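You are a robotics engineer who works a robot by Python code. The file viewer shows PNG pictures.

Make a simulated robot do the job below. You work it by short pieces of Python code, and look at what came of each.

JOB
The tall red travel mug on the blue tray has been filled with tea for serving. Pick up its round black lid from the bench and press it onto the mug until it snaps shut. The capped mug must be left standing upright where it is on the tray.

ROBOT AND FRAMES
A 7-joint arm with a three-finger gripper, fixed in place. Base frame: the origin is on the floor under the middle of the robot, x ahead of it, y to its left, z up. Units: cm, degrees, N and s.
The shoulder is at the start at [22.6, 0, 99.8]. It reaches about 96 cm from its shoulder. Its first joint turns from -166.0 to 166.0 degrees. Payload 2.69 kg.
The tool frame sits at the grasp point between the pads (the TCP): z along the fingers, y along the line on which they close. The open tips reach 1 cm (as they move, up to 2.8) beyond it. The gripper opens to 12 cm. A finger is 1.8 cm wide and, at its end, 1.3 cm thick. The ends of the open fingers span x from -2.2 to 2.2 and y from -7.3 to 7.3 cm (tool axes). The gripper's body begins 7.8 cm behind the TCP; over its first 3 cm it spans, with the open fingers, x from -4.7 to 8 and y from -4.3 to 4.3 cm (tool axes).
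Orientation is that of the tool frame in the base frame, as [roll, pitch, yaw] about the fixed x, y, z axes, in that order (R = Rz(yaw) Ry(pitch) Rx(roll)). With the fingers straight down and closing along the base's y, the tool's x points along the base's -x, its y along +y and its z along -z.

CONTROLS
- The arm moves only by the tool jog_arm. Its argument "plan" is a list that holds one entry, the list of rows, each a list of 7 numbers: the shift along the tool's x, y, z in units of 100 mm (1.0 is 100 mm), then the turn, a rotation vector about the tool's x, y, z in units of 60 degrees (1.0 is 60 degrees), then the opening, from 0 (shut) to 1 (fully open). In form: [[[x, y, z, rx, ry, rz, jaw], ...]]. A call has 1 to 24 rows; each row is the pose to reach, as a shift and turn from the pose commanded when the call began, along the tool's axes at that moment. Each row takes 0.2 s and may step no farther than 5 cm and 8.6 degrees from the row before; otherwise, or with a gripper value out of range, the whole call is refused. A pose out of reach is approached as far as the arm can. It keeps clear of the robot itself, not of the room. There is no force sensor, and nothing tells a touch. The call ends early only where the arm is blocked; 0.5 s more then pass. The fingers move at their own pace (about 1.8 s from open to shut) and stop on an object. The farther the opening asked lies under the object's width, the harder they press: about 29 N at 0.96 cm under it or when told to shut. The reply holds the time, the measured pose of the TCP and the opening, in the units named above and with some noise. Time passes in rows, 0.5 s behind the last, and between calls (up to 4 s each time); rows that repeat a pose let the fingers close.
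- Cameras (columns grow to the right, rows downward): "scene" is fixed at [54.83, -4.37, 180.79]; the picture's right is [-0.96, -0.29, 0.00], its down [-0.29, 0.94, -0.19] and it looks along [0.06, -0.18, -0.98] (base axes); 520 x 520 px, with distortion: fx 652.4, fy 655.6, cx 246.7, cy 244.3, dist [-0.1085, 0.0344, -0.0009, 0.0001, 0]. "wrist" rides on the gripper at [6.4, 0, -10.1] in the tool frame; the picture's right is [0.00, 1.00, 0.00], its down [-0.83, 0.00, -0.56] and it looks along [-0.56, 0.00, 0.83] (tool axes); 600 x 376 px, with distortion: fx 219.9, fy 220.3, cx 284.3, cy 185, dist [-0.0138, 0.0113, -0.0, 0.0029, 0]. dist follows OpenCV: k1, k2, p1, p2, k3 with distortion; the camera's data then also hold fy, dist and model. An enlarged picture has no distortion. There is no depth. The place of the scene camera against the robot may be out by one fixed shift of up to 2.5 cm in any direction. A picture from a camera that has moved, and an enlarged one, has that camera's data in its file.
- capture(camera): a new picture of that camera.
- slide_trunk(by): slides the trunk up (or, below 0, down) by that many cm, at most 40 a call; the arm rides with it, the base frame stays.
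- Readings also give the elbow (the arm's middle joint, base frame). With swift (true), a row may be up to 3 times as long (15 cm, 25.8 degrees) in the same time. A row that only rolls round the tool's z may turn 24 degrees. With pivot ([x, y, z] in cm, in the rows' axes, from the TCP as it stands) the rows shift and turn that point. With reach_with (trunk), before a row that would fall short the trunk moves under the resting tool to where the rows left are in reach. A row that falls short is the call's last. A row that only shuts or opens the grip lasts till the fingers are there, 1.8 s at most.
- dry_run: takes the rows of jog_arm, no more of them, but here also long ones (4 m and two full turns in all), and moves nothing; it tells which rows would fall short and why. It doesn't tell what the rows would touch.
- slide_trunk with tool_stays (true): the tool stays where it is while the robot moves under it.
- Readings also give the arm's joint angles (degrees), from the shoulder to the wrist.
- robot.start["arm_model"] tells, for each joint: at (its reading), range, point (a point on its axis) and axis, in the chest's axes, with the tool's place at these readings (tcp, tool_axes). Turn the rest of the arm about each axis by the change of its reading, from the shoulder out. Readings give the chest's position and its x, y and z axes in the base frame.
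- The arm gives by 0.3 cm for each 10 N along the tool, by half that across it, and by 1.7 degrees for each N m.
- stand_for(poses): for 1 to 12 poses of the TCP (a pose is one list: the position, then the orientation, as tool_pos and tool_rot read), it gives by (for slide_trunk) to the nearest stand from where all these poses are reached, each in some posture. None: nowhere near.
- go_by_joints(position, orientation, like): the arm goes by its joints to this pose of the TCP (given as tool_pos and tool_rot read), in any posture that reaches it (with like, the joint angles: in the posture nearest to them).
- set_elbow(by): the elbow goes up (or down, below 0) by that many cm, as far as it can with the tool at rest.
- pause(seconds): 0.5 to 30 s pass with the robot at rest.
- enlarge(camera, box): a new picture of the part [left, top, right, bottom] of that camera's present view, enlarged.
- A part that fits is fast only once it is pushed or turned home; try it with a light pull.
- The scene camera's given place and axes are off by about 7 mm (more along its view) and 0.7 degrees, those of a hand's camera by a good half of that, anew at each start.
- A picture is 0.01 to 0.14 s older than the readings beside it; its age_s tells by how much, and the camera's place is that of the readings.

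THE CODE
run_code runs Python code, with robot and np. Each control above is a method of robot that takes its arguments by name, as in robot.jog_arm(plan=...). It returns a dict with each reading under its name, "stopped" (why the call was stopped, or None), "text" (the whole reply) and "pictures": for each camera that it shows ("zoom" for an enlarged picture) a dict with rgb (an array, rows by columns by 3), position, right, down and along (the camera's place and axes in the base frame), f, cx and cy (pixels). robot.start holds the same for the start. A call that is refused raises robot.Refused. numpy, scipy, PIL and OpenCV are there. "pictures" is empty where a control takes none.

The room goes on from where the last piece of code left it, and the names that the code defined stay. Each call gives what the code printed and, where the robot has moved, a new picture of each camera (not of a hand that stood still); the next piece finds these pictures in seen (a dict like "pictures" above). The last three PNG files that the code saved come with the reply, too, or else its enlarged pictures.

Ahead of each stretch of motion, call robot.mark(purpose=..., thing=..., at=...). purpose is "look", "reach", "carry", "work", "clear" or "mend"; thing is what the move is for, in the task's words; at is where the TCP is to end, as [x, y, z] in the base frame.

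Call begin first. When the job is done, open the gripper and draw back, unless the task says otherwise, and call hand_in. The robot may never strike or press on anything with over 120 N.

Request:
begin()

```text
The code runs in /workdir/runs/start0.
clock: 0.0
tool_pos: [31.29, -23.56, 112.89]
tool_rot: [-179.9, 0.1, 180.0]
gripper_width: 12.01
joint angles: [-2.0, 117.1, 39.5, 115.4, 38.8, 115.2, 41.4]
elbow: [53.69, -1.25, 118.9]
trunk travel left (down, up): [-57.5, 3.8]
chest position: [12.63, -0.09, 99.91]
chest axes: [[1.0, 0.0, 0.0], [0.0, 1.0, 0.0], [0.0, 0.0, 1.0]]
at 0 s; pictures: scene, wrist
```

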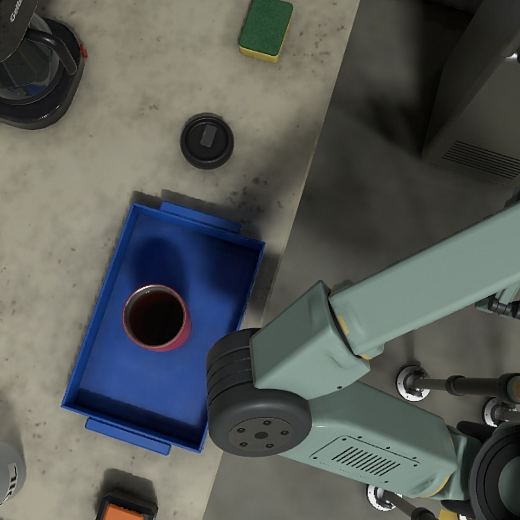

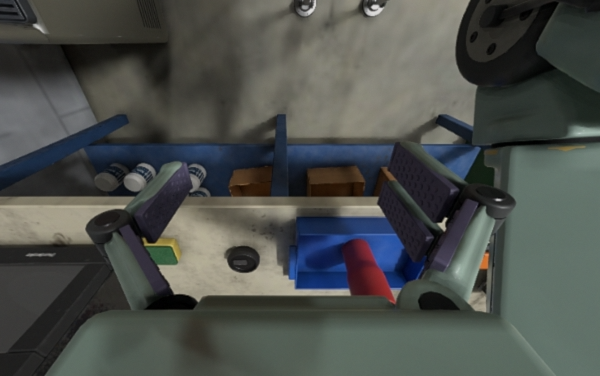

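```python
import numpy as np, cv2
from PIL import Image
print({k:v for k,v in robot.start.items() if k not in ('pictures',)})
for k,p in robot.start['pictures'].items():
    print(k,{a:b for a,b in p.items() if a!='rgb'})
z1=robot.enlarge(camera='scene',box=[165,98,251,184])
print(z1['text'])
z2=robot.enlarge(camera='scene',box=[110,270,206,366])
z3=robot.enlarge(camera='wrist',box=[205,222,281,298])
for i,z in enumerate((z1,z2,z3)):
    p=z['pictures']['zoom']
    print({a:b for a,b in p.items() if a!='rgb'},p['rgb'].shape)
    Image.fromarray(p['rgb']).save(f'z{i}.png')
```

```text
{'stopped': None, 'text': 'clock: 0.0\ntool_pos: [31.29, -23.56, 112.89]\ntool_rot: [-179.9, 0.1, 180.0]\ngripper_width: 12.01\njoint angles: [-2.0, 117.1, 39.5, 115.4, 38.8, 115.2, 41.4]\nelbow: [53.69, -1.25, 118.9]\ntrunk travel left (down, up): [-57.5, 3.8]\nchest position: [12.63, -0.09, 99.91]\nchest axes: [[1.0, 0.0, 0.0], [0.0, 1.0, 0.0], [0.0, 0.0, 1.0]]', 'clock': 0.0, 'tool_pos': [31.29, -23.56, 112.89], 'tool_rot': [-179.9, 0.1, 180.0], 'gripper_width': 12.01, 'joint angles': [-2.0, 117.1, 39.5, 115.4, 38.8, 115.2, 41.4], 'elbow': [53.69, -1.25, 118.9], 'trunk travel left (down, up)': [-57.5, 3.8], 'chest position': [12.63, -0.09, 99.91], 'chest axes': [[1.0, 0.0, 0.0], [0.0, 1.0, 0.0], [0.0, 0.0, 1.0]], 'arm_model': {'at': [-1.98, 117.12, 39.46, 115.39, 38.77, 115.16, 41.44], 'range': [[-164.0, 164.0], [-66.0, 124.0], [-147.0, 147.0], [2.0, 147.0], [-164.0, 164.0], [-115.0, 115.0], [-172.0, 172.0]], 'point': [[10.0, 0.0, 10.0], [10.0, 0.0, 0.0], [19.61, 0.33, 4.92], [40.86, -1.18, 18.83], [35.37, -8.95, 26.23], [18.74, -23.59, 36.64], [18.75, -23.6, 29.64]], 'axis': [[0.0, 0.0, -1.0], [0.0345, -0.9994, 0.0], [0.8895, 0.0307, 0.4558], [0.3162, -0.7616, -0.5657], [-0.6793, -0.598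, 0.4254], [0.6612, -0.7502, 0.0012], [0.0006, -0.001, -1.0]], 'slides': [False, False, False, False, False, False, False], 'tcp': [18.76, -23.61, 13.1], 'tool_axes': [[-1.0, 0.0008, -0.0006], [0.0008, 1.0, -0.001], [0.0006, -0.001, -1.0]]}}
scene {'position': array([ 54.83,  -4.37, 180.79]), 'right': array([-0.9563, -0.2923,  0.    ]), 'down': array([-0.287 ,  0.9388, -0.1906]), 'along': array([ 0.0557, -0.1823, -0.9817]), 'f': 652.4, 'cx': 246.7, 'cy': 244.3, 'fy': 655.6, 'dist': array([-1.085e-01,  3.440e-02, -9.000e-04,  1.000e-04,  0.000e+00]), 'model': 'radial', 'age_s': 0.058}
wrist {'position': array([ 24.88, -23.53, 123.12]), 'right': array([-0.0028,  1.    , -0.0011]), 'down': array([0.8313, 0.0028, 0.5558]), 'along': array([ 5.558e-01,  6.000e-04, -8.313e-01]), 'f': 219.9, 'cx': 284.3, 'cy': 185.0, 'fy': 220.3, 'dist': array([-0.0138,  0.0113, -0.    ,  0.0029,  0.    ]), 'model': 'radial', 'age_s': 0.048}
6.00 times; it has an f, cx and cy of its own
{'position': array([ 54.83,  -4.37, 180.79]), 'right': array([-0.9563, -0.2923,  0.    ]), 'down': array([-0.287 ,  0.9388, -0.1906]), 'along': array([ 0.0557, -0.1823, -0.9817]), 'f': 3915.6, 'cx': 493.8, 'cy': 879.8, 'age_s': 0.058} (520, 520, 3)
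{'position': array([ 54.83,  -4.37, 180.79]), 'right': array([-0.9563, -0.2923,  0.    ]), 'down': array([-0.287 ,  0.9388, -0.1906]), 'along': array([ 0.0557, -0.1823, -0.9817]), 'f': 3490.0, 'cx': 737.9, 'cy': -135.5, 'age_s': 0.058} (520, 520, 3)
{'position': array([ 24.88, -23.53, 123.12]), 'right': array([-0.0028,  1.    , -0.0011]), 'down': array([0.8313, 0.0028, 0.5558]), 'along': array([ 5.558e-01,  6.000e-04, -8.313e-01]), 'f': 1082.8, 'cx': 505.0, 'cy': -182.1, 'age_s': 0.048} (377, 600, 3)
at 0 s; pictures: z0.png, z1.png, z2.png
```

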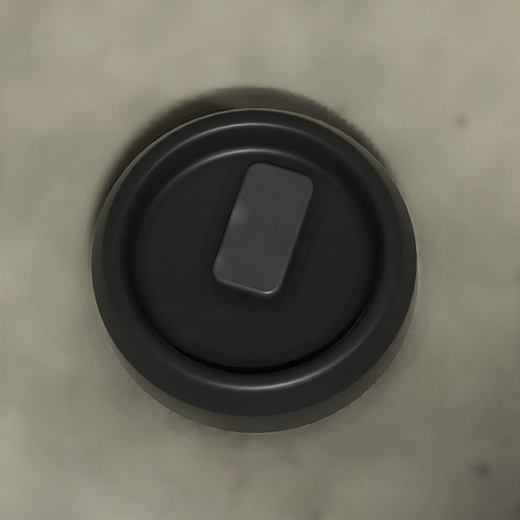

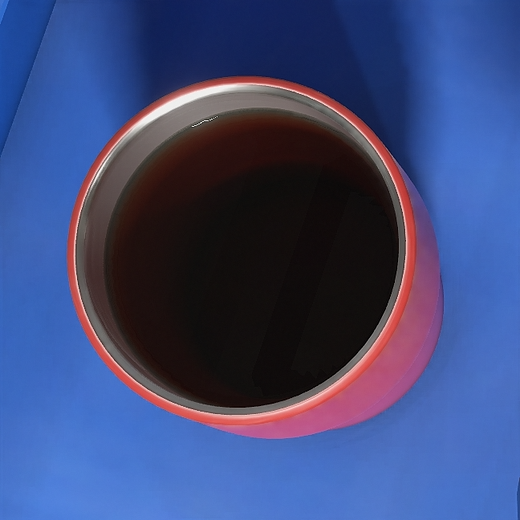

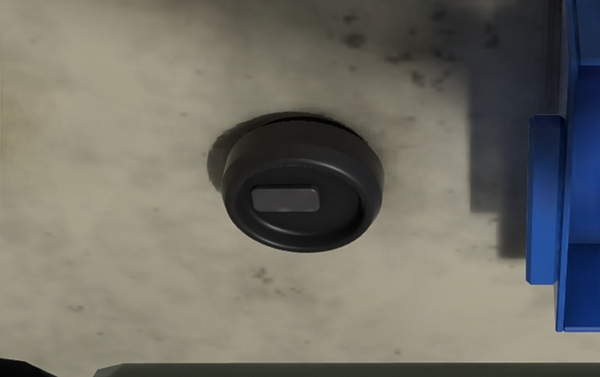

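```python
from scipy.spatial.transform import Rotation as Rot
from scipy.optimize import least_squares
def K(p): return np.array([[p['f'],0,p['cx']],[0,p.get('fy',p['f']),p['cy']],[0,0,1.]])
def Rc(p): return np.array([p['right'],p['down'],p['along']]).T
def ray(p,u,v):
    d=p.get('dist',None)
    if d is not None:
        n=cv2.undistortPoints(np.array([[[u,v]]],float),K(p),np.array(d,float))[0,0]
    else: n=[(u-p['cx'])/p['f'],(v-p['cy'])/p.get('fy',p['f'])]
    r=Rc(p)@np.array([n[0],n[1],1.]); return r/np.linalg.norm(r)
def proj(p,X):
    X=np.atleast_2d(X); c=(X-np.array(p['position']))@Rc(p)
    d=p.get('dist',None)
    return cv2.projectPoints(c.reshape(-1,1,3),np.zeros(3),np.zeros(3),K(p),None if d is None else np.array(d,float))[0].reshape(-1,2)
def tri(*obs):
    A=np.zeros((3,3));b=np.zeros(3)
    for p,u,v in obs:
        r=ray(p,u,v);M=np.eye(3)-np.outer(r,r);A+=M;b+=M@np.array(p['position'])
    X=np.linalg.solve(A,b)
    e=[np.linalg.norm(np.cross(X-np.array(p['position']),ray(p,u,v))) for p,u,v in obs]
    return X.round(2),np.round(e,2)
def onz(p,u,v,z):
    r=ray(p,u,v);o=np.array(p['position']);return o+r*(z-o[2])/r[2]
S0=robot.start['pictures']['scene'];W0=robot.start['pictures']['wrist']
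Z1,Z2,Z3=[z['pictures']['zoom'] for z in (z1,z2,z3)]
print('slider',tri((Z1,264,227),(Z3,286,200)))
z4=robot.enlarge(camera='wrist',box=[280,200,440,310]);Z4=z4['pictures']['zoom']
z5=robot.enlarge(camera='scene',box=[40,180,300,470]);Z5=z5['pictures']['zoom']
Image.fromarray(Z4['rgb']).save('a.png');Image.fromarray(Z5['rgb']).save('b.png')
print(Z4['f'],Z5['f'])
```

```text
slider (array([ 70.14, -34.72,  89.48]), array([0.54, 0.54]))
751.2 1150.4
at 0 s; pictures: a.png, b.png
```

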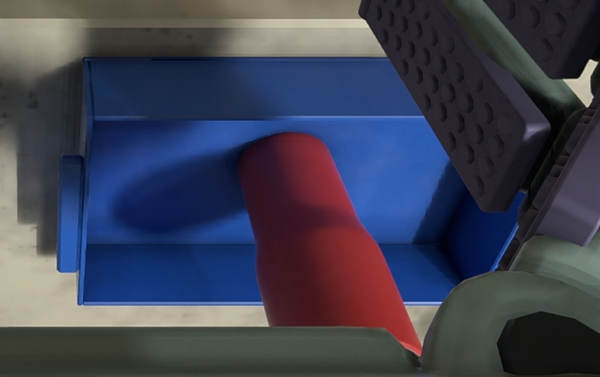

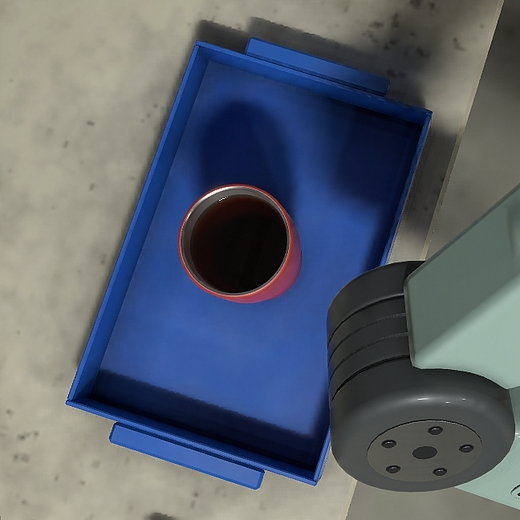

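```python
print('tray near',tri((Z5,432,111),(Z4,83,57)))
print('tray far',tri((Z5,195,41),(Z4,77,305)))
print('handle near',tri((Z5,389,80),(Z4,60,156)))
print('handle far',tri((Z5,249,38),(Z4,57,271)))
print('floor near',tri((Z5,421,127),(Z4,94,121)))
print('floor far',tri((Z5,210,60),(Z4,87,244)))
for z in (86,87,88,89,90):
    a=onz(Z1,92,268,z);b=onz(Z1,417,268,z)
    print(z,'lid dia',np.linalg.norm(a-b).round(2),((a+b)/2).round(2))
    a=onz(Z3,222,185,z);b=onz(Z3,384,185,z)
    print('   wrist',np.linalg.norm(a-b).round(2),((a+b)/2).round(2))
for z in (100,102,104,106,108):
    a=onz(Z2,67,250,z);b=onz(Z2,415,250,z)
    print(z,'mug dia',np.linalg.norm(a-b).round(2),((a+b)/2).round(2))
```

```text
tray near (array([ 57.3 , -21.8 ,  87.56]), array([0.95, 0.95]))
tray far (array([ 76.98, -21.31,  92.14]), array([0.44, 0.44]))
handle near (array([ 61.32, -22.82,  91.84]), array([0.46, 0.46]))
handle far (array([ 72.98, -22.82,  92.02]), array([0.44, 0.44]))
floor near (array([ 57.91, -20.4 ,  91.95]), array([0.02, 0.02]))
floor far (array([ 76.27, -20.69,  87.72]), array([0.75, 0.75]))
86 lid dia 8.26 [ 70.66 -35.35  86.  ]
   wrist 8.64 [ 73.29 -34.22  86.  ]
87 lid dia 8.18 [ 70.49 -35.02  87.  ]
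   wrist 8.41 [ 71.99 -33.93  87.  ]
88 lid dia 8.09 [ 70.33 -34.7   88.  ]
   wrist 8.18 [ 70.68 -33.64  88.  ]
89 lid dia 8.0 [ 70.16 -34.37  89.  ]
   wrist 7.95 [ 69.38 -33.35  89.  ]
90 lid dia 7.92 [ 69.99 -34.04  90.  ]
   wrist 7.71 [ 68.07 -33.06  90.  ]
100 mug dia 8.03 [ 67.73  -7.35 100.  ]
102 mug dia 7.83 [ 67.41  -7.28 102.  ]
104 mug dia 7.64 [ 67.09  -7.2  104.  ]
106 mug dia 7.44 [ 66.78  -7.13 106.  ]
108 mug dia 7.24 [ 66.46  -7.05 108.  ]
at 0 s; pictures: none, as the robot has not moved
```

```python
print('tray near top',tri((Z5,432,111),(Z4,87,119)))
Rd=np.diag([-1.,1,-1])
cmd={'p':np.array([31.3,-23.58,112.92]),'R':Rd.copy(),'jaw':1.0}
def rows_for(pts,Rs=None,jaws=None):
    rows=[]
    for i,p in enumerate(pts):
        d=cmd['R'].T@(np.array(p)-cmd['p'])/10
        R=cmd['R'] if Rs is None else Rs[i]
        rv=Rot.from_matrix(cmd['R'].T@R).as_rotvec(degrees=True)/60
        j=cmd['jaw'] if jaws is None else jaws[i]
        rows.append([float(x) for x in (*d,*rv,j)])
    return rows
def show(r):
    print({k:r[k] for k in ('stopped','clock','tool_pos','tool_rot','gripper_width','elbow','joint angles','chest position') if k in r})
def go(pts,Rs=None,jaws=None,**kw):
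    r=robot.jog_arm(plan=[rows_for(pts,Rs,jaws)],**kw)
    cmd['p']=np.array(pts[-1],float)
    if Rs is not None: cmd['R']=Rs[-1]
    if jaws is not None: cmd['jaw']=jaws[-1]
    show(r); return r
def ease(n):
    t=np.arange(1,n+1)/n; return 0.5-0.5*np.cos(np.pi*t)
def line(b,n):
    a=cmd['p'].copy(); return [a+(np.array(b)-a)*s for s in ease(n)]
def bez(ctrl,n):
    C=[cmd['p'].copy()]+[np.array(c,float) for c in ctrl]
    def f(t):
        P=list(C)
        while len(P)>1: P=[P[i]*(1-t)+P[i+1]*t for i in range(len(P)-1)]
        return P[0]
    T=np.linspace(0,1,400);Q=np.array([f(t) for t in T]);L=np.r_[0,np.cumsum(np.linalg.norm(np.diff(Q,axis=0),axis=1))]
    return [f(np.interp(s*L[-1],L,T)) for s in ease(n)]
r=robot.dry_run(plan=[rows_for([[57,-30.5,110],[70.2,-33.8,98],[70.2,-33.8,90],[70,-33,108],[67,-7,112],[67,-7,105]])])
print(r['text'])
```

```text
tray near top (array([ 57.31, -21.31,  92.57]), array([0.44, 0.44]))
every row is in reach
at 0 s; pictures: scene, wrist
```

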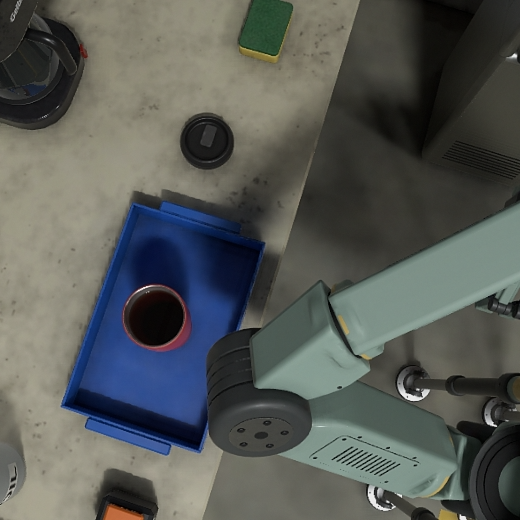

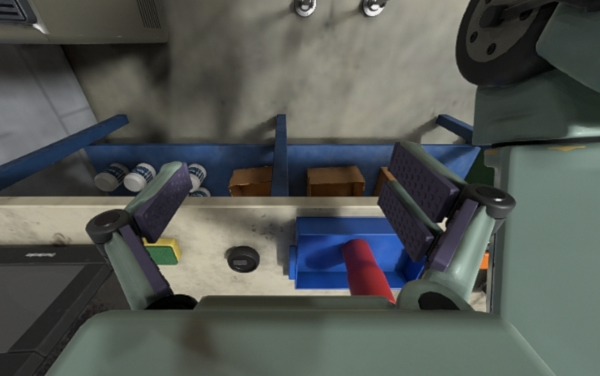

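```python
robot.mark(purpose='reach',thing='round black lid',at=[70.2,-33.8,89.3])
r=go(bez([[48,-27.5,112.5],[62,-31,107.5]],12))
W1=robot.capture(camera='wrist')['pictures']['wrist']
print(proj(W1,[[70.2,-33.8,88.5],[67,-6.5,104]]))
```

```text
{'stopped': None, 'clock': 2.9, 'tool_pos': [62.02, -31.2, 107.4], 'tool_rot': [180.0, 0.1, 179.9], 'gripper_width': 12.01, 'elbow': [55.75, 0.77, 114.63], 'joint angles': [-6.6, 111.9, 66.2, 81.6, 69.6, 115.1, 95.7], 'chest position': [12.63, -0.09, 99.94]}
[[265.10529094 157.28769577]
 [596.71215057 210.19305044]]
at 3 s; pictures: scene, wrist
```

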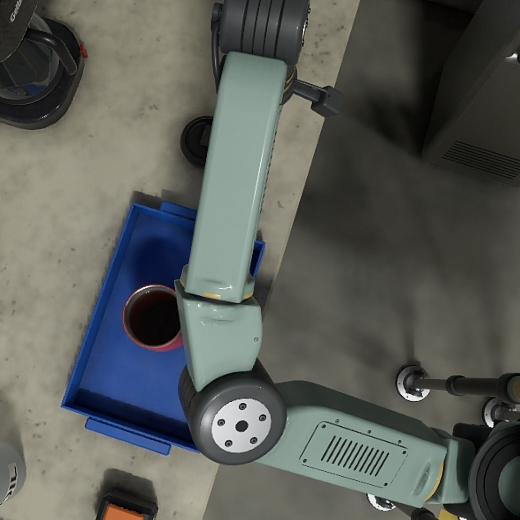

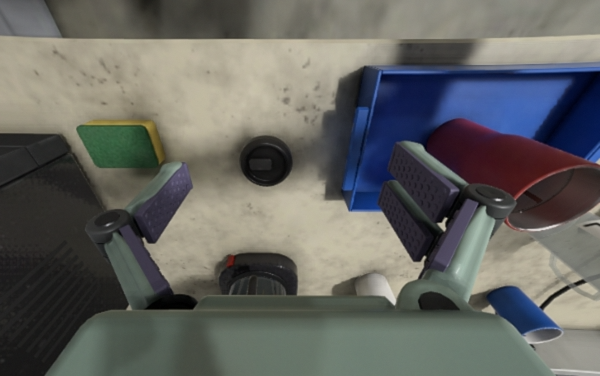

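```python
def zoom(cam,box,name):
    p=robot.enlarge(camera=cam,box=box)['pictures']['zoom']; Image.fromarray(p['rgb']).save(name); print(name,p['f'],p['cx'],p['cy'],p['rgb'].shape,p['position']); return p
L1=zoom('wrist',[216,130,316,193],'a.png')
M1=zoom('wrist',[410,110,600,240],'b.png')
```

```text
a.png 1313.2 410.2 328.8 (377, 600, 3) [ 55.58 -31.02 117.61]
b.png 637.8 -298.0 217.2 (377, 600, 3) [ 55.58 -31.02 117.61]
at 3 s; pictures: a.png, b.png
```

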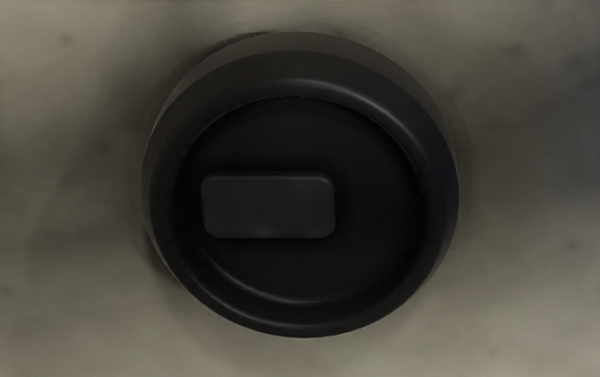

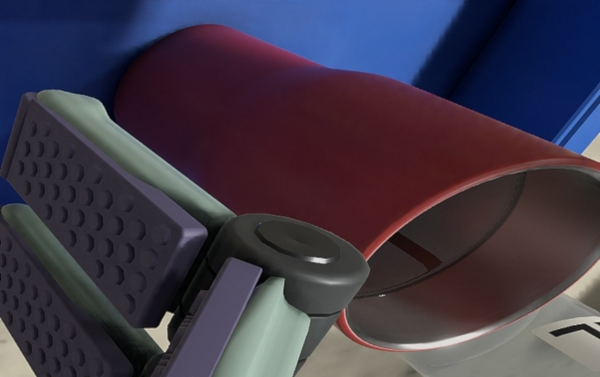

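```python
print('slider ww',tri((L1,268,206),(Z3,286,200)))
print('slider ws',tri((L1,268,206),(Z1,264,227)))
T1=zoom('wrist',[310,50,450,220],'c.png')
def gam(p,name,g=0.5,s=2):
    im=(255*(p['rgb']/255.)**g).astype(np.uint8); im=cv2.resize(im,None,fx=s,fy=s,interpolation=cv2.INTER_CUBIC); Image.fromarray(im).save(name)
gam(L1,'a.png'); 
im=(255*(Z3['rgb'][80:280,180:420]/255.)**0.5).astype(np.uint8);Image.fromarray(cv2.resize(im,None,fx=4,fy=4,interpolation=cv2.INTER_CUBIC)).save('b.png')
```

```text
slider ww (array([ 71.52, -34.56,  88.27]), array([0.01, 0.01]))
slider ws (array([ 69.67, -34.3 ,  91.89]), array([0.19, 0.19]))
c.png 486.9 88.6 299.2 (377, 600, 3) [ 55.58 -31.02 117.61]
at 3 s; pictures: c.png, a.png, b.png
```

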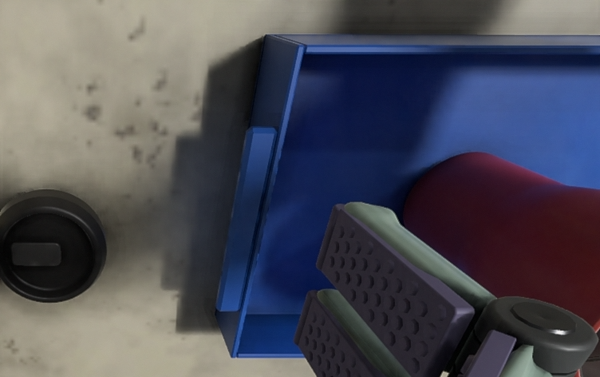

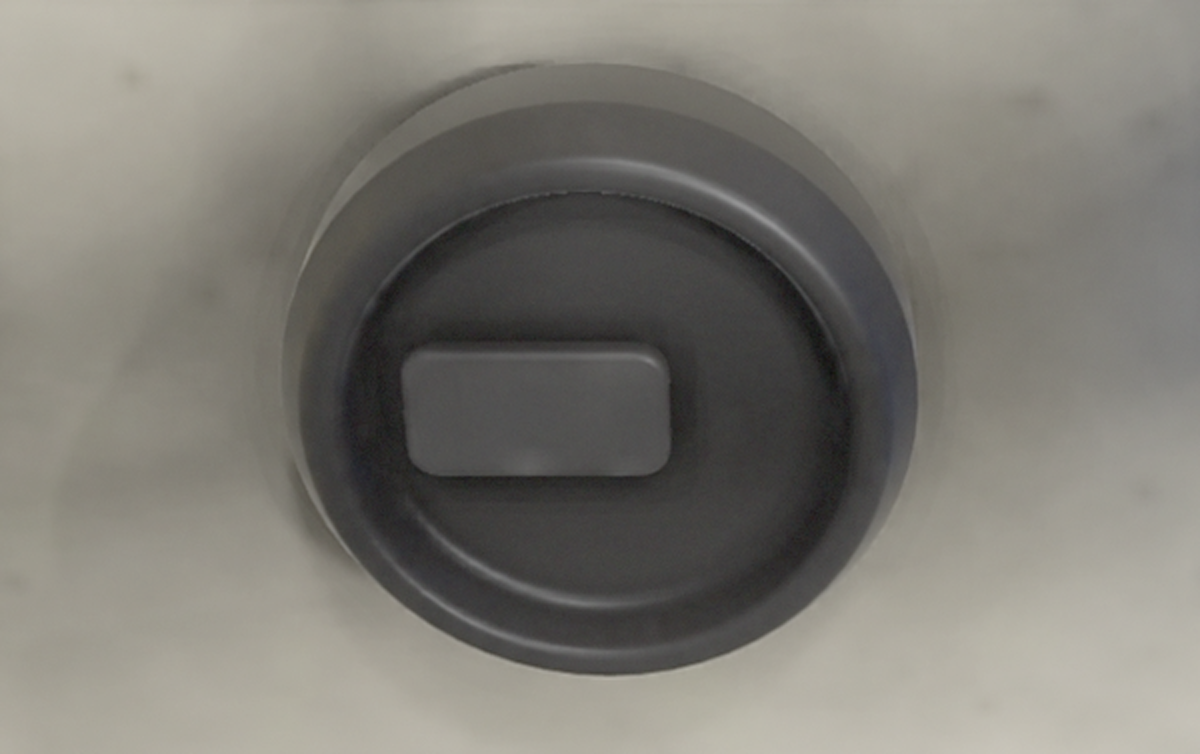

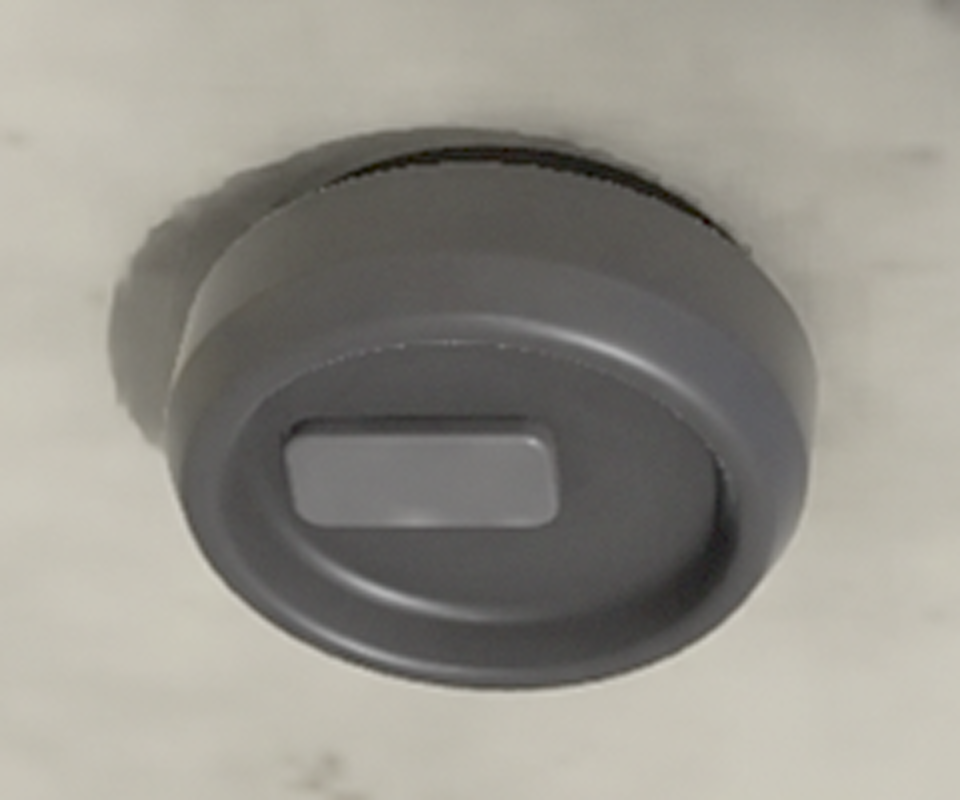

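```python
def circ_res(p,pts,c,r):
    out=[]
    for u,v in pts:
        X=onz(p,u,v,c[2]); out.append(np.hypot(*(X[:2]-c[:2]))-r)
    return out
a2=lambda L:[((u+.5)/2-.5,(v+.5)/2-.5) for u,v in L]
b4=lambda L:[((u+.5)/4-.5+180,(v+.5)/4-.5+80) for u,v in L]
A1=a2([(600,63),(500,72),(700,80),(400,124),(800,139),(330,213),(880,240)])
B1=a2([(600,101),(500,113),(700,118),(400,165),(800,178),(300,282),(283,370),(917,380),(880,268)])
A0=b4([(490,164),(400,170),(300,197),(230,250),(600,180),(700,218),(790,295)])
B0=b4([(480,252),(380,260),(280,288),(200,350),(600,272),(700,315),(780,385),(168,420),(808,460)])
def f(x):
    return np.r_[circ_res(L1,A1,np.array([x[0],x[1],x[2]]),x[4]),circ_res(Z3,A0,np.array([x[0],x[1],x[2]]),x[4]),circ_res(L1,B1,np.array([x[0],x[1],x[3]]),x[5]),circ_res(Z3,B0,np.array([x[0],x[1],x[3]]),x[5])]
s=least_squares(f,[71,-34,87,88,4,4]);print(s.x.round(2),np.abs(s.fun).max().round(2))
print('tray near top',tri((T1,301,43),(Z4,87,119)))
print('tray near bottom',tri((T1,265,35),(Z4,83,57)))
print('tray far top',tri((T1,231,357),(Z4,77,305)))
print('handle near',tri((T1,252,129),(Z4,61,157)),'far',tri((T1,218,311),(Z4,58,271)))
print('stain',tri((L1,(131+.5)/2,(76+.5)/2),(Z1,462,121)))
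```

```text
[ 71.58 -33.79  86.52  87.93   4.02   4.05] 0.09
tray near top (array([ 58.34, -20.81,  91.39]), array([0.02, 0.02]))
tray near bottom (array([ 58.54, -20.79,  85.68]), array([0.01, 0.01]))
tray far top (array([ 78.14, -20.85,  91.27]), array([0.03, 0.03]))
handle near (array([ 62.52, -22.24,  90.72]), array([0.04, 0.04])) far (array([ 74.35, -22.3 ,  90.97]), array([0., 0.]))
stain (array([ 66.03, -38.46,  91.21]), array([0.22, 0.22]))
at 3 s; pictures: none, as the robot has not moved
```

```python
P=[(tri((T1,301,43),(Z4,87,119))[0],Z5,(432,111)),(tri((T1,231,357),(Z4,77,305))[0],Z5,(195,41)),
(tri((T1,252,129),(Z4,61,157))[0],Z5,(389,80)),(tri((T1,218,311),(Z4,58,271))[0],Z5,(249,38)),
(tri((L1,268,206),(Z3,286,200))[0],Z1,(264,227))]
def corr(p,x):
    q=dict(p);q['position']=np.array(p['position'])+x[:3];R=Rot.from_rotvec(x[3:6],degrees=True).as_matrix()
    for k in('right','down','along'):q[k]=R@np.array(p[k])
    return q
def f(x):
    o=[]
    for X,p,uv in P:
        q=corr(p,x); o+=list((onz(q,*uv,X[2])-X)[:2]/0.1)
    return np.r_[o,x[:3]/1.5,x[3:]/0.7]
s=least_squares(f,np.zeros(6));xs=s.x;print(xs.round(2),s.fun.round(1))
# mug rim outer edge in scene zoom
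def rim_pts(p,c,r0,r1,n=72):
    im=p['rgb'].astype(float); sc=im[...,0]-im[...,2]
    from scipy.ndimage import map_coordinates
    out=[]
    for a in np.linspace(0,2*np.pi,n,endpoint=False):
        rr=np.arange(r0,r1,.25);v=map_coordinates(sc,[c[1]+rr*np.sin(a),c[0]+rr*np.cos(a)],order=1)
        g=np.gradient(v);i=g.argmin();out.append((c[0]+rr[i]*np.cos(a),c[1]+rr[i]*np.sin(a),g[i],a))
    return np.array(out)
rp=rim_pts(Z2,(241,251),165,182)
sel=rp[(np.degrees(rp[:,3])>110)&(np.degrees(rp[:,3])<325)][:,:2]
sel=np.r_[sel,[(415,250),(350,390)]][:-1]
Z2c=corr(Z2,xs)
Mpts=[(338,320),(352,343),(410,350),(470,341),(540,308),(590,268),(595,166),(540,160),(480,172),(420,207),(375,245)]
def f(x):
    return np.r_[circ_res(Z2c,sel,x[:3],x[3]),circ_res(M1,Mpts,x[:3],x[3])]
s=least_squares(f,[68,-7,104,3.9]);print(s.x.round(2),s.fun.round(2))
mug0=s.x
def draw(p,circles,name,g=0.7,sc=2):
    im=(255*(p['rgb']/255.)**g).astype(np.uint8); im=cv2.resize(im,None,fx=sc,fy=sc,interpolation=cv2.INTER_CUBIC)
    for c,r,col in circles:
        a=np.linspace(0,2*np.pi,90);X=np.array(c)+r*np.c_[np.cos(a),np.sin(a),0*a]
        for u,v in proj(p,X):
            if abs(u)<5000 and abs(v)<5000: cv2.circle(im,(int(round((u+.5)*sc-.5)),int(round((v+.5)*sc-.5))),1,col,-1)
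    Image.fromarray(im).save(name)
draw(M1,[(mug0[:3],mug0[3],(0,255,0))],'a.png');draw(Z2c,[(mug0[:3],mug0[3],(0,255,0))],'b.png')
```

```text
[ 0.13  1.09 -0.12  0.02 -0.51  0.13] [ 0.8 -0.   1.5  1.  -0.4 -1.2 -0.7 -0.2 -1.2  0.3  0.1  0.7 -0.1  0.
 -0.7  0.2]
[ 68.34  -6.16 101.39   3.95] [-0.01 -0.   -0.01 -0.    0.    0.    0.    0.01  0.02  0.02  0.02  0.02
  0.03  0.02  0.02  0.03  0.03  0.03  0.03  0.02  0.03  0.03  0.03  0.03
  0.03  0.02  0.03  0.03  0.03  0.02  0.02  0.02  0.02  0.02  0.02  0.02
  0.01  0.01  0.01  0.01  0.01  0.01 -0.02 -0.19 -0.09 -0.22 -0.01 -0.02
 -0.06 -0.03  0.06  0.17 -0.09 -0.24]
at 3 s; pictures: a.png, b.png
```

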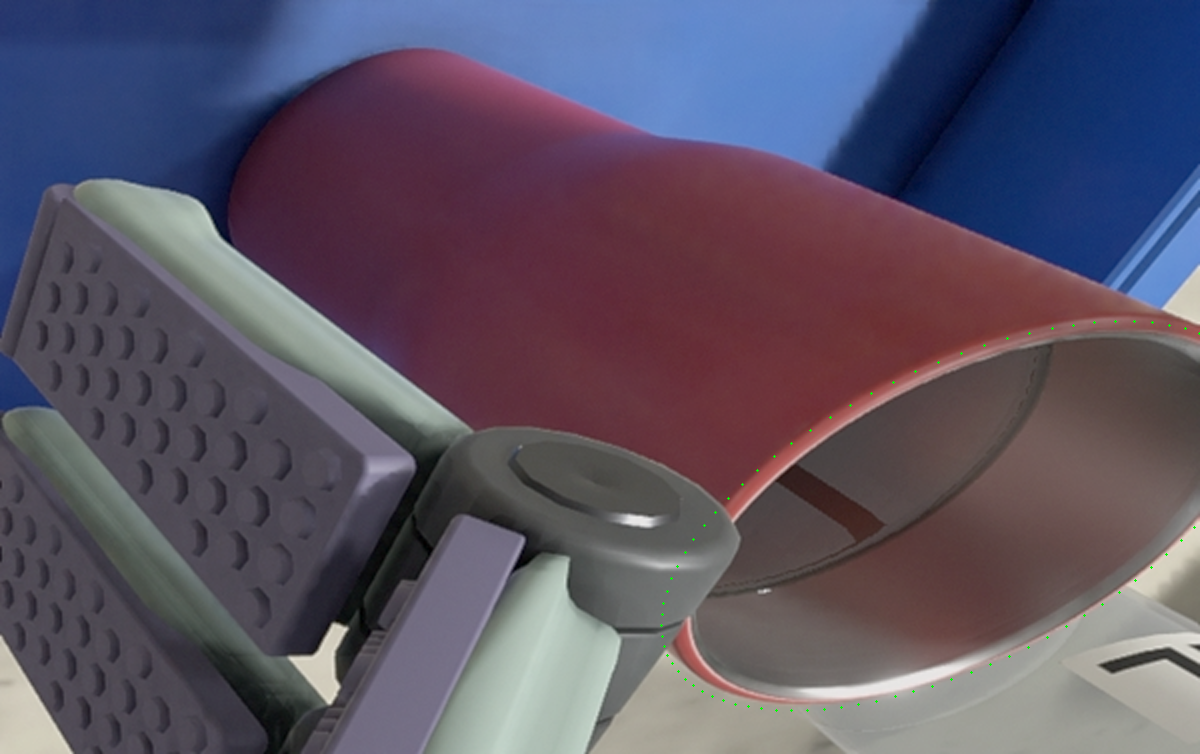

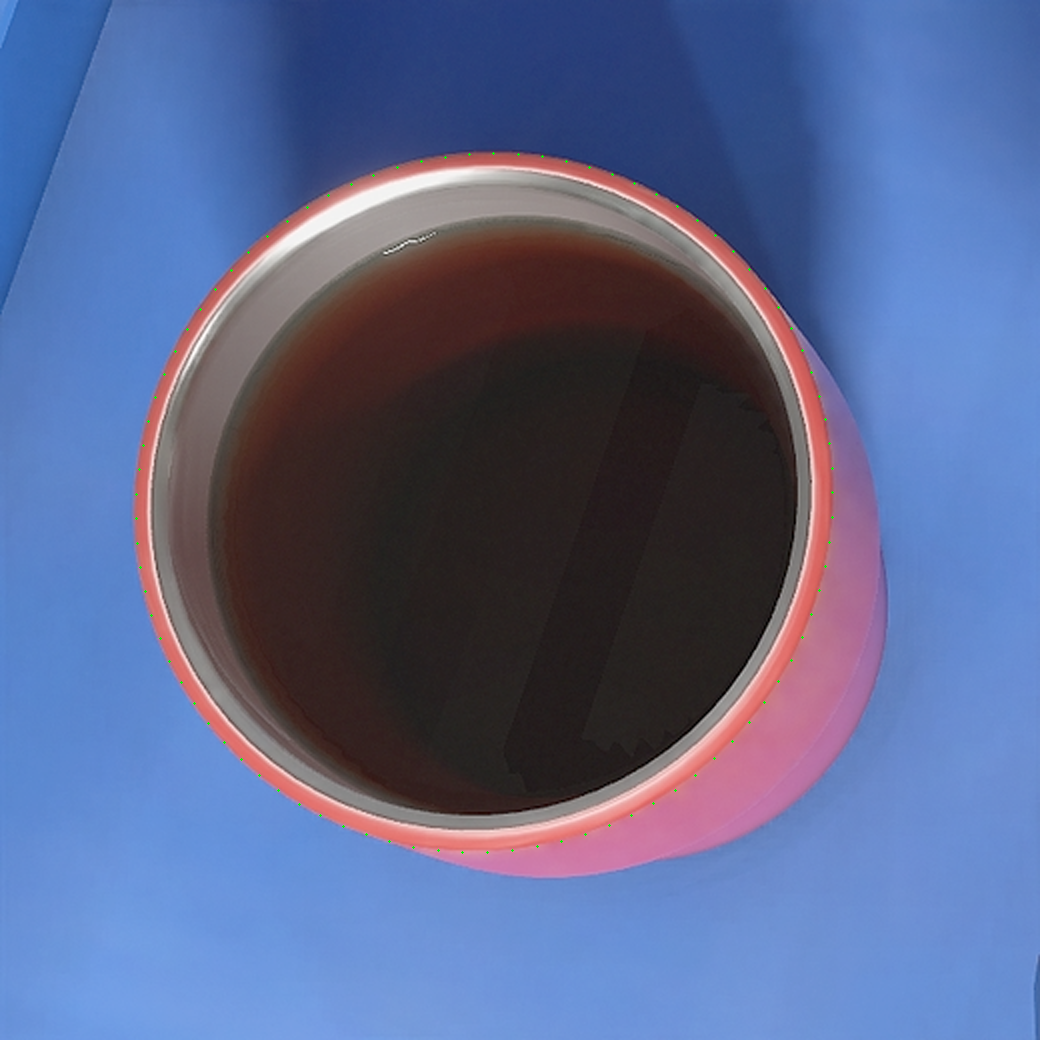

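```python
F1=zoom('wrist',[100,150,230,250],'a.png');F2=zoom('wrist',[350,130,500,270],'b.png')
gam(F1,'a.png',0.6);gam(F2,'b.png',0.6)
def tool_cam(p,r):
    R=Rot.from_euler('xyz',r['tool_rot'],degrees=True).as_matrix()
    return R.T@(np.array(p['position'])-np.array(r['tool_pos'])),R.T@Rc(p)
print(tool_cam(W0,robot.start));print(tool_cam(W1,r))
```

```text
a.png 822.4 750.5 131.7 (377, 600, 3) [ 55.58 -31.02 117.61]
b.png 592.0 -77.2 147.7 (377, 600, 3) [ 55.58 -31.02 117.61]
(array([  6.39213553,   0.01212575, -10.24120874]), array([[ 2.80191560e-03, -8.32268787e-01, -5.54348262e-01],
       [ 1.00000039e+00,  1.83247599e-03,  2.05258141e-03],
       [-6.50218629e-04, -5.54352305e-01,  8.32266473e-01]]))
(array([  6.42247474,   0.16875981, -10.2212249 ]), array([[ 5.04549019e-03, -8.31664207e-01, -5.55245493e-01],
       [ 9.99992717e-01,  4.24984001e-03,  2.67162171e-03],
       [ 9.11941018e-05, -5.55249319e-01,  8.31670352e-01]]))
at 3 s; pictures: a.png, b.png
```

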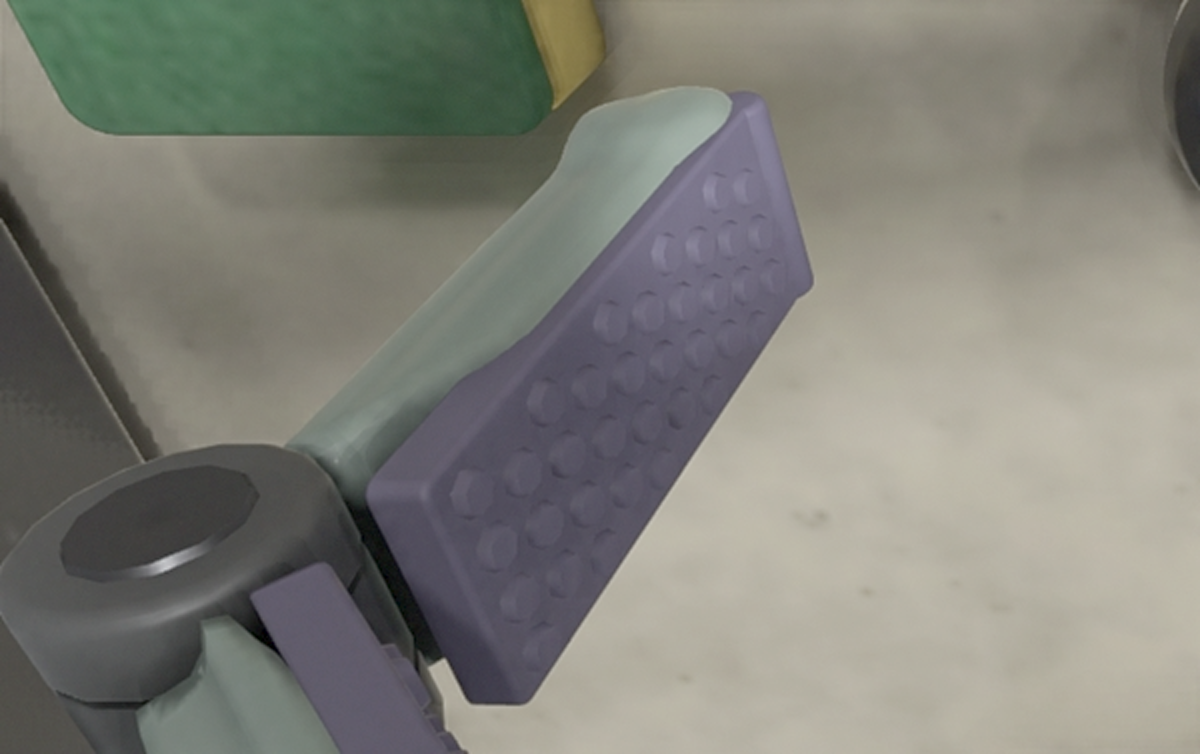

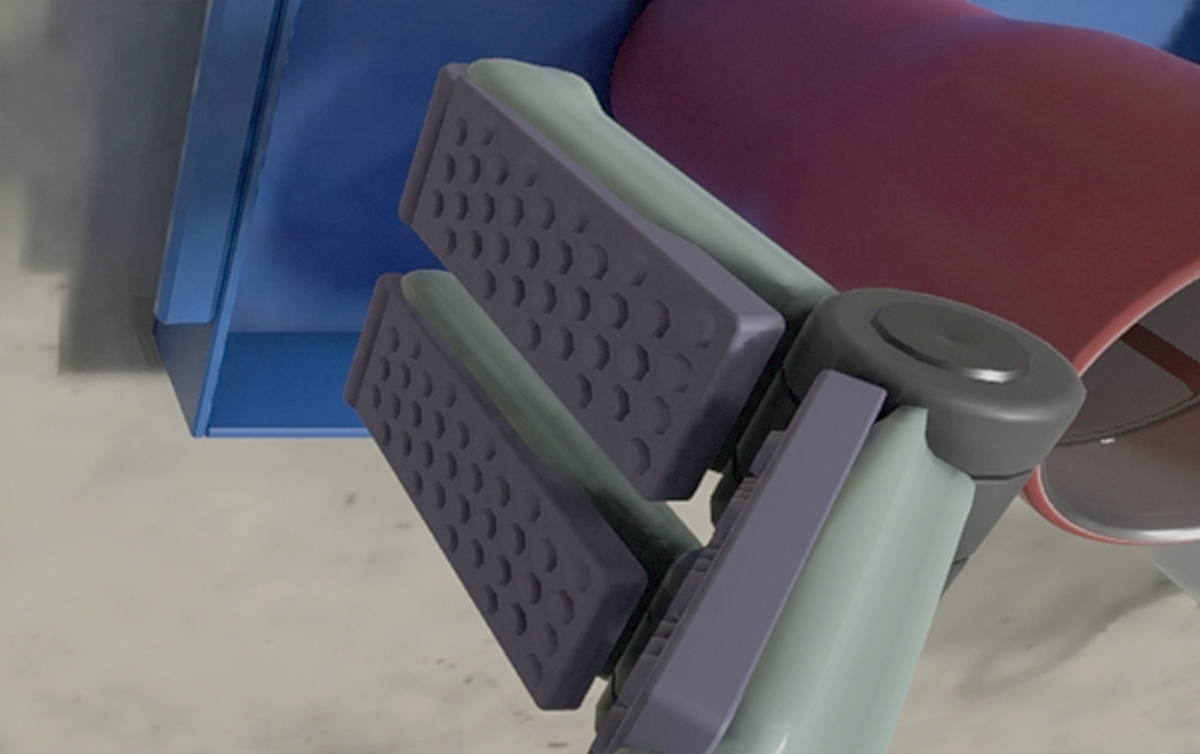

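```python
CAM=np.array([6.4,0,-10.15])
Rtc=np.array([[0,-0.8320,-0.5548],[1,0,0],[0,-0.5548,0.8320]])
def intool(p):
    q=dict(p);q['position']=CAM;q['right'],q['down'],q['along']=Rtc.T;return q
def ony(p,u,v,y):
    r_=ray(p,u,v);o=np.array(p['position']);return o+r_*(y-o[1])/r_[1]
for nm,p,pts,y in (('L',F1,[(762,95),(814,286),(428,487),(528,702)],-6),('R1',F2,[(445,66),(399,215),(738,316),(648,499)],6),('R2',F2,[(380,277),(344,398),(607,582),(540,709)],6)):
    for u,v in a2(pts): print(nm,ony(intool(p),u,v,y).round(2))
```

```text
L [ 0.14 -6.    1.71]
L [-1.72 -6.    1.69]
L [ 0.26 -6.   -3.19]
L [-1.47 -6.   -3.21]
R1 [1.74 6.   1.  ]
R1 [0.   6.   1.03]
R1 [ 1.87  6.   -3.6 ]
R1 [ 0.22  6.   -3.62]
R2 [-0.81  6.    1.04]
R2 [-2.54  6.    1.04]
R2 [-0.66  6.   -3.63]
R2 [-2.25  6.   -3.61]
at 3 s; pictures: none, as the robot has not moved
```

```python
obs=[(F1,a2([(762,95),(814,286),(428,487),(528,702)]),-1,0),(F2,a2([(445,66),(399,215),(738,316),(648,499)]),1,1),(F2,a2([(380,277),(344,398),(607,582),(540,709)]),1,-1)]
def f(x,prior=True):
    o=[]
    zt,zb,wt,wb,dx,yb=x[6:12]
    for p,pts,sy,sx in obs:
        q=corr(intool(p),x)
        X=[(sx*dx+wt,sy*6,zt),(sx*dx-wt,sy*6,zt),(sx*dx+wb,sy*yb,zb),(sx*dx-wb,sy*yb,zb)]
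        o+=list(((proj(q,np.array(X,float))-np.array(pts))/2.0).ravel())
    return np.r_[o,x[:3]/0.3,x[3:6]/0.35,(zt-1)/0.1,(wt-.88)/.03,(dx-1.3)/.03,(yb-6.03)/.08]
s=least_squares(f,np.r_[np.zeros(6),1,-3.6,.9,.85,1.3,6]);xw=s.x;print(xw.round(2),s.fun.round(1))
J=s.jac;print(np.sqrt(np.diag(np.linalg.inv(J.T@J))).round(2))
```

```text
[ 0.52 -0.21 -0.34 -0.04  0.3  -0.11  1.04 -3.57  0.89  0.86  1.31  6.13] [-0.   0.3 -0.1 -0.6 -0.1  0.3  0.   0.   0.1 -0.6  0.4 -0.2 -0.1  0.7
 -0.3 -0.2  0.5  0.1  0.4  0.2 -0.1 -0.9 -0.1  0.5  1.7 -0.7 -1.1 -0.1
  0.9 -0.3  0.4  0.4  0.3  1.3]
[0.06 0.06 0.1  0.19 0.28 0.17 0.09 0.1  0.02 0.02 0.01 0.03]
at 3 s; pictures: none, as the robot has not moved
```

```python
for i in range(4):
    c=robot.capture(camera='wrist');p=c['pictures']['wrist'];print(p['position'],p['along'],{k:v for k,v in c.items() if k not in('pictures','text')})
def wc(p):
    Rt=Rc(p)@Rtc.T
    return corr(p,np.r_[Rt@xw[:3],Rt@xw[3:6]])
L1c,Z3c,T1c,Z4c,M1c=map(wc,(L1,Z3,T1,Z4,M1))
def f(x):
    return np.r_[circ_res(L1c,A1,np.array([x[0],x[1],x[2]]),x[4]),circ_res(Z3c,A0,np.array([x[0],x[1],x[2]]),x[4]),circ_res(L1c,B1,np.array([x[0],x[1],x[3]]),x[5]),circ_res(Z3c,B0,np.array([x[0],x[1],x[3]]),x[5])]
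s=least_squares(f,[71,-34,87,88,4,4]);print(s.x.round(2),np.abs(s.fun).max().round(2));lid0=s.x
print('tray near bottom',tri((T1c,265,35),(Z4c,83,57)))
P=[(tri((T1c,301,43),(Z4c,87,119))[0],Z5,(432,111)),(tri((T1c,231,357),(Z4c,77,305))[0],Z5,(195,41)),
(tri((T1c,252,129),(Z4c,61,157))[0],Z5,(389,80)),(tri((T1c,218,311),(Z4c,58,271))[0],Z5,(249,38)),
(tri((L1c,268,206),(Z3c,286,200))[0],Z1,(264,227))]
print([p[0] for p in P])
def f(x):
    o=[]
    for X,p,uv in P:
        q=corr(p,x); o+=list((onz(q,*uv,X[2])-X)[:2]/0.1)
    return np.r_[o,x[:3]/1.5,x[3:]/0.7]
s=least_squares(f,np.zeros(6));xs=s.x;print(xs.round(2),s.fun.round(1))
Z2c=corr(Z2,xs)
def f(x):
    return np.r_[circ_res(Z2c,sel,x[:3],x[3]),circ_res(M1c,Mpts,x[:3],x[3])]
s=least_squares(f,[68,-7,104,3.9]);print(s.x.round(2));mug0=s.x
```

```text
[ 55.58 -31.02 117.61] [ 0.5567  0.0017 -0.8307] {'stopped': None, 'taken': ''}
[ 55.58 -31.02 117.61] [ 0.5567  0.0017 -0.8307] {'stopped': None, 'taken': ''}
[ 55.58 -31.02 117.61] [ 0.5567  0.0017 -0.8307] {'stopped': None, 'taken': ''}
[ 55.58 -31.02 117.61] [ 0.5567  0.0017 -0.8307] {'stopped': None, 'taken': ''}
[ 71.06 -33.94  86.52  87.92   4.06   4.08] 0.11
tray near bottom (array([ 57.85, -20.91,  85.81]), array([0.01, 0.01]))
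[array([ 57.69, -20.93,  91.52]), array([ 77.7 , -20.91,  91.19]), array([ 61.9 , -22.35,  90.8 ]), array([ 73.88, -22.37,  90.92]), array([ 71.03, -34.73,  88.2 ])]
[-0.37  1.02  0.64  0.08 -0.37  0.33] [ 1.   0.2  1.3  1.  -0.2 -1.1 -1.  -0.3 -1.1  0.1 -0.2  0.7  0.4  0.1
 -0.5  0.5]
[ 67.76  -6.14 101.56   3.97]
at 3 s; pictures: none, as the robot has not moved
```

```python
AM=robot.start['arm_model'];chest=np.array([12.63,-0.09,99.92])
def fk(q):
    R=np.eye(3);t=np.zeros(3);pts=[];axs=[]
    for i in range(7):
        a=np.array(AM['axis'][i]);a=a/np.linalg.norm(a);p=np.array(AM['point'][i])
        pts.append(R@p+t+chest);axs.append(R@a)
        Ri=Rot.from_rotvec(a*np.radians(q[i]-AM['at'][i])).as_matrix()
        t=R@(p-Ri@p)+t;R=R@Ri
    return R@np.array(AM['tcp'])+t+chest,R@np.array(AM['tool_axes']).T,np.array(pts),np.array(axs)
q1=np.array(r['joint angles']);p_,R_,pts,_=fk(q1);print(p_.round(2),R_.round(3),pts.round(1))
lo,hi=np.array(AM['range']).T
def ik(p,q0,ez=None):
    def f(q):
        a,R,pts,_=fk(q);o=np.r_[(a-p)*10,Rot.from_matrix(R@Rd.T).as_rotvec(degrees=True)*10,(q-q0)*0.01]
        return o if ez is None else np.r_[o,(pts[3][2]-ez)*5]
    return least_squares(f,np.clip(q0,lo+.01,hi-.01),bounds=(lo,hi)).x
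def clear(q):
    _,_,pts,_=fk(q);a=np.linspace(0,2*np.pi,40);rim=mug0[:3]+4*np.c_[np.cos(a),np.sin(a),0*a]
    seg=np.r_[np.linspace(pts[3],pts[4],10),np.linspace(pts[4],pts[5],20)]
    return np.linalg.norm(seg[:,None]-rim[None],axis=2).min().round(1)
q=q1.copy()
for p in np.linspace(p_,[71.05,-33.95,88.7],12):
    q=ik(p,q)
print('min-norm',q.round(1),fk(q)[2][3].round(1),clear(q))
for ez in (100,105,110,114,118,122):
    qq=ik(np.array([71.05,-33.95,88.7]),q,ez);print(ez,qq.round(1),fk(qq)[2][3].round(1),clear(qq))
d=robot.dry_run(plan=[rows_for([[71.05,-33.95,88.7]])]);print({k:v for k,v in d.items() if k!='pictures'})
```

```text
[ 62.14 -31.11 107.53] [[-1.    -0.    -0.001]
 [-0.     1.    -0.001]
 [ 0.001 -0.001 -1.   ]] [[ 2.260e+01 -1.000e-01  1.099e+02]
 [ 2.260e+01 -1.000e-01  9.990e+01]
 [ 3.260e+01  1.100e+00  1.039e+02]
 [ 5.570e+01  5.000e-01  1.147e+02]
 [ 5.990e+01 -9.000e+00  1.207e+02]
 [ 6.220e+01 -3.110e+01  1.311e+02]
 [ 6.220e+01 -3.110e+01  1.241e+02]]
min-norm [ -4.4  97.4  80.4  78.1  84.7 100.9 105.2] [ 58.4  -0.8 105.1] 5.3
100 [ -1.8  88.1  68.6  78.1  96.6 110.5 105.3] [ 58.7  -2.2 100. ] 1.7
105 [ -4.4  97.2  80.1  78.1  84.9 101.1 105.1] [ 58.4  -0.8 105. ] 5.2
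110 [ -5.1 106.4  91.4  78.1  73.7  92.  106.9] [ 57.4  -0.5 110. ] 9.6
114 [ -4.2 114.1 101.4  78.1  64.   84.7 109.7] [ 55.9  -1.1 114. ] 13.2
118 [ -1.2 122.4 113.4  78.1  52.6  77.4 114.3] [ 53.9  -2.7 118. ] 16.6
122 [ -0.6 124.  115.8  78.4  50.3  76.  115.3] [ 53.4  -3.  118.8] 17.2
{'stopped': None, 'text': 'every row is in reach', 'every row is in reach': ''}
at 3 s; pictures: scene, wrist
```

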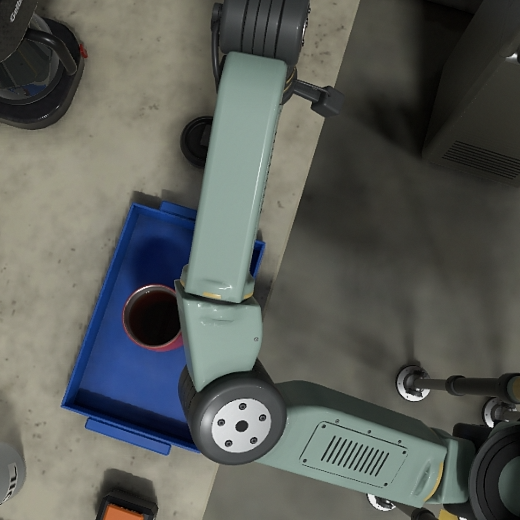

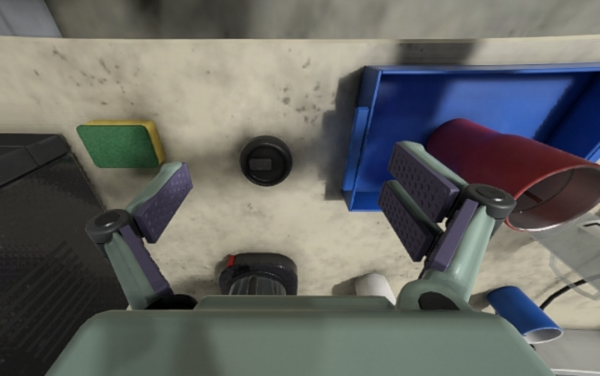

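```python
pg=np.array([71.05,-33.95,95.0])
qg=ik(pg,q1,118.5);print(qg.round(1))
for s_ in np.linspace(0,1,6):
    qq=q1+(qg-q1)*s_;a,R,pts,_=fk(qq);print(a.round(1),pts[3].round(1),clear(qq),Rot.from_matrix(R@Rd.T).as_rotvec(degrees=True).round(1))
robot.mark(purpose='reach',thing='round black lid',at=[71.05,-33.95,88.7])
r=robot.go_by_joints(position=[float(v) for v in pg],orientation=[180,0,180],like=[float(v) for v in qg]);show(r)
cmd['p']=pg.copy()
L2=zoom('wrist',[200,100,380,215],'a.png');gam(L2,'a.png')
```

```text
[ -2.3 122.5 105.   73.4  54.7  86.8 114.3]
[ 62.1 -31.1 107.5] [ 55.7   0.5 114.7] 16.4 [-0.   0.1  0. ]
[ 63.1 -32.8 104.7] [ 55.3  -0.2 115.5] 17.0 [ 0.6  1.3 -1.2]
[ 64.4 -33.9 101.9] [ 54.9  -0.8 116.2] 17.5 [ 0.9  2.  -1.6]
[ 66.2 -34.5  99.3] [ 54.5  -1.4 117. ] 18.0 [ 0.9  2.1 -1.5]
[ 68.4 -34.5  97. ] [ 54.1  -1.9 117.7] 18.4 [ 0.5  1.5 -1. ]
[ 71.  -33.9  95. ] [ 53.6  -2.3 118.5] 18.7 [-0. -0.  0.]
{'stopped': None, 'clock': 4.3, 'tool_pos': [71.01, -33.98, 95.05], 'tool_rot': [-179.8, -0.4, 179.8], 'gripper_width': 12.01, 'elbow': [55.22, -1.63, 115.12], 'joint angles': [-3.4, 115.6, 94.9, 72.7, 63.8, 93.2, 111.1], 'chest position': [12.59, -0.11, 99.74]}
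a.png 718.0 282.6 278.4 (377, 600, 3) [ 64.7  -34.   105.16]
at 4 s; pictures: scene, wrist, a.png
```

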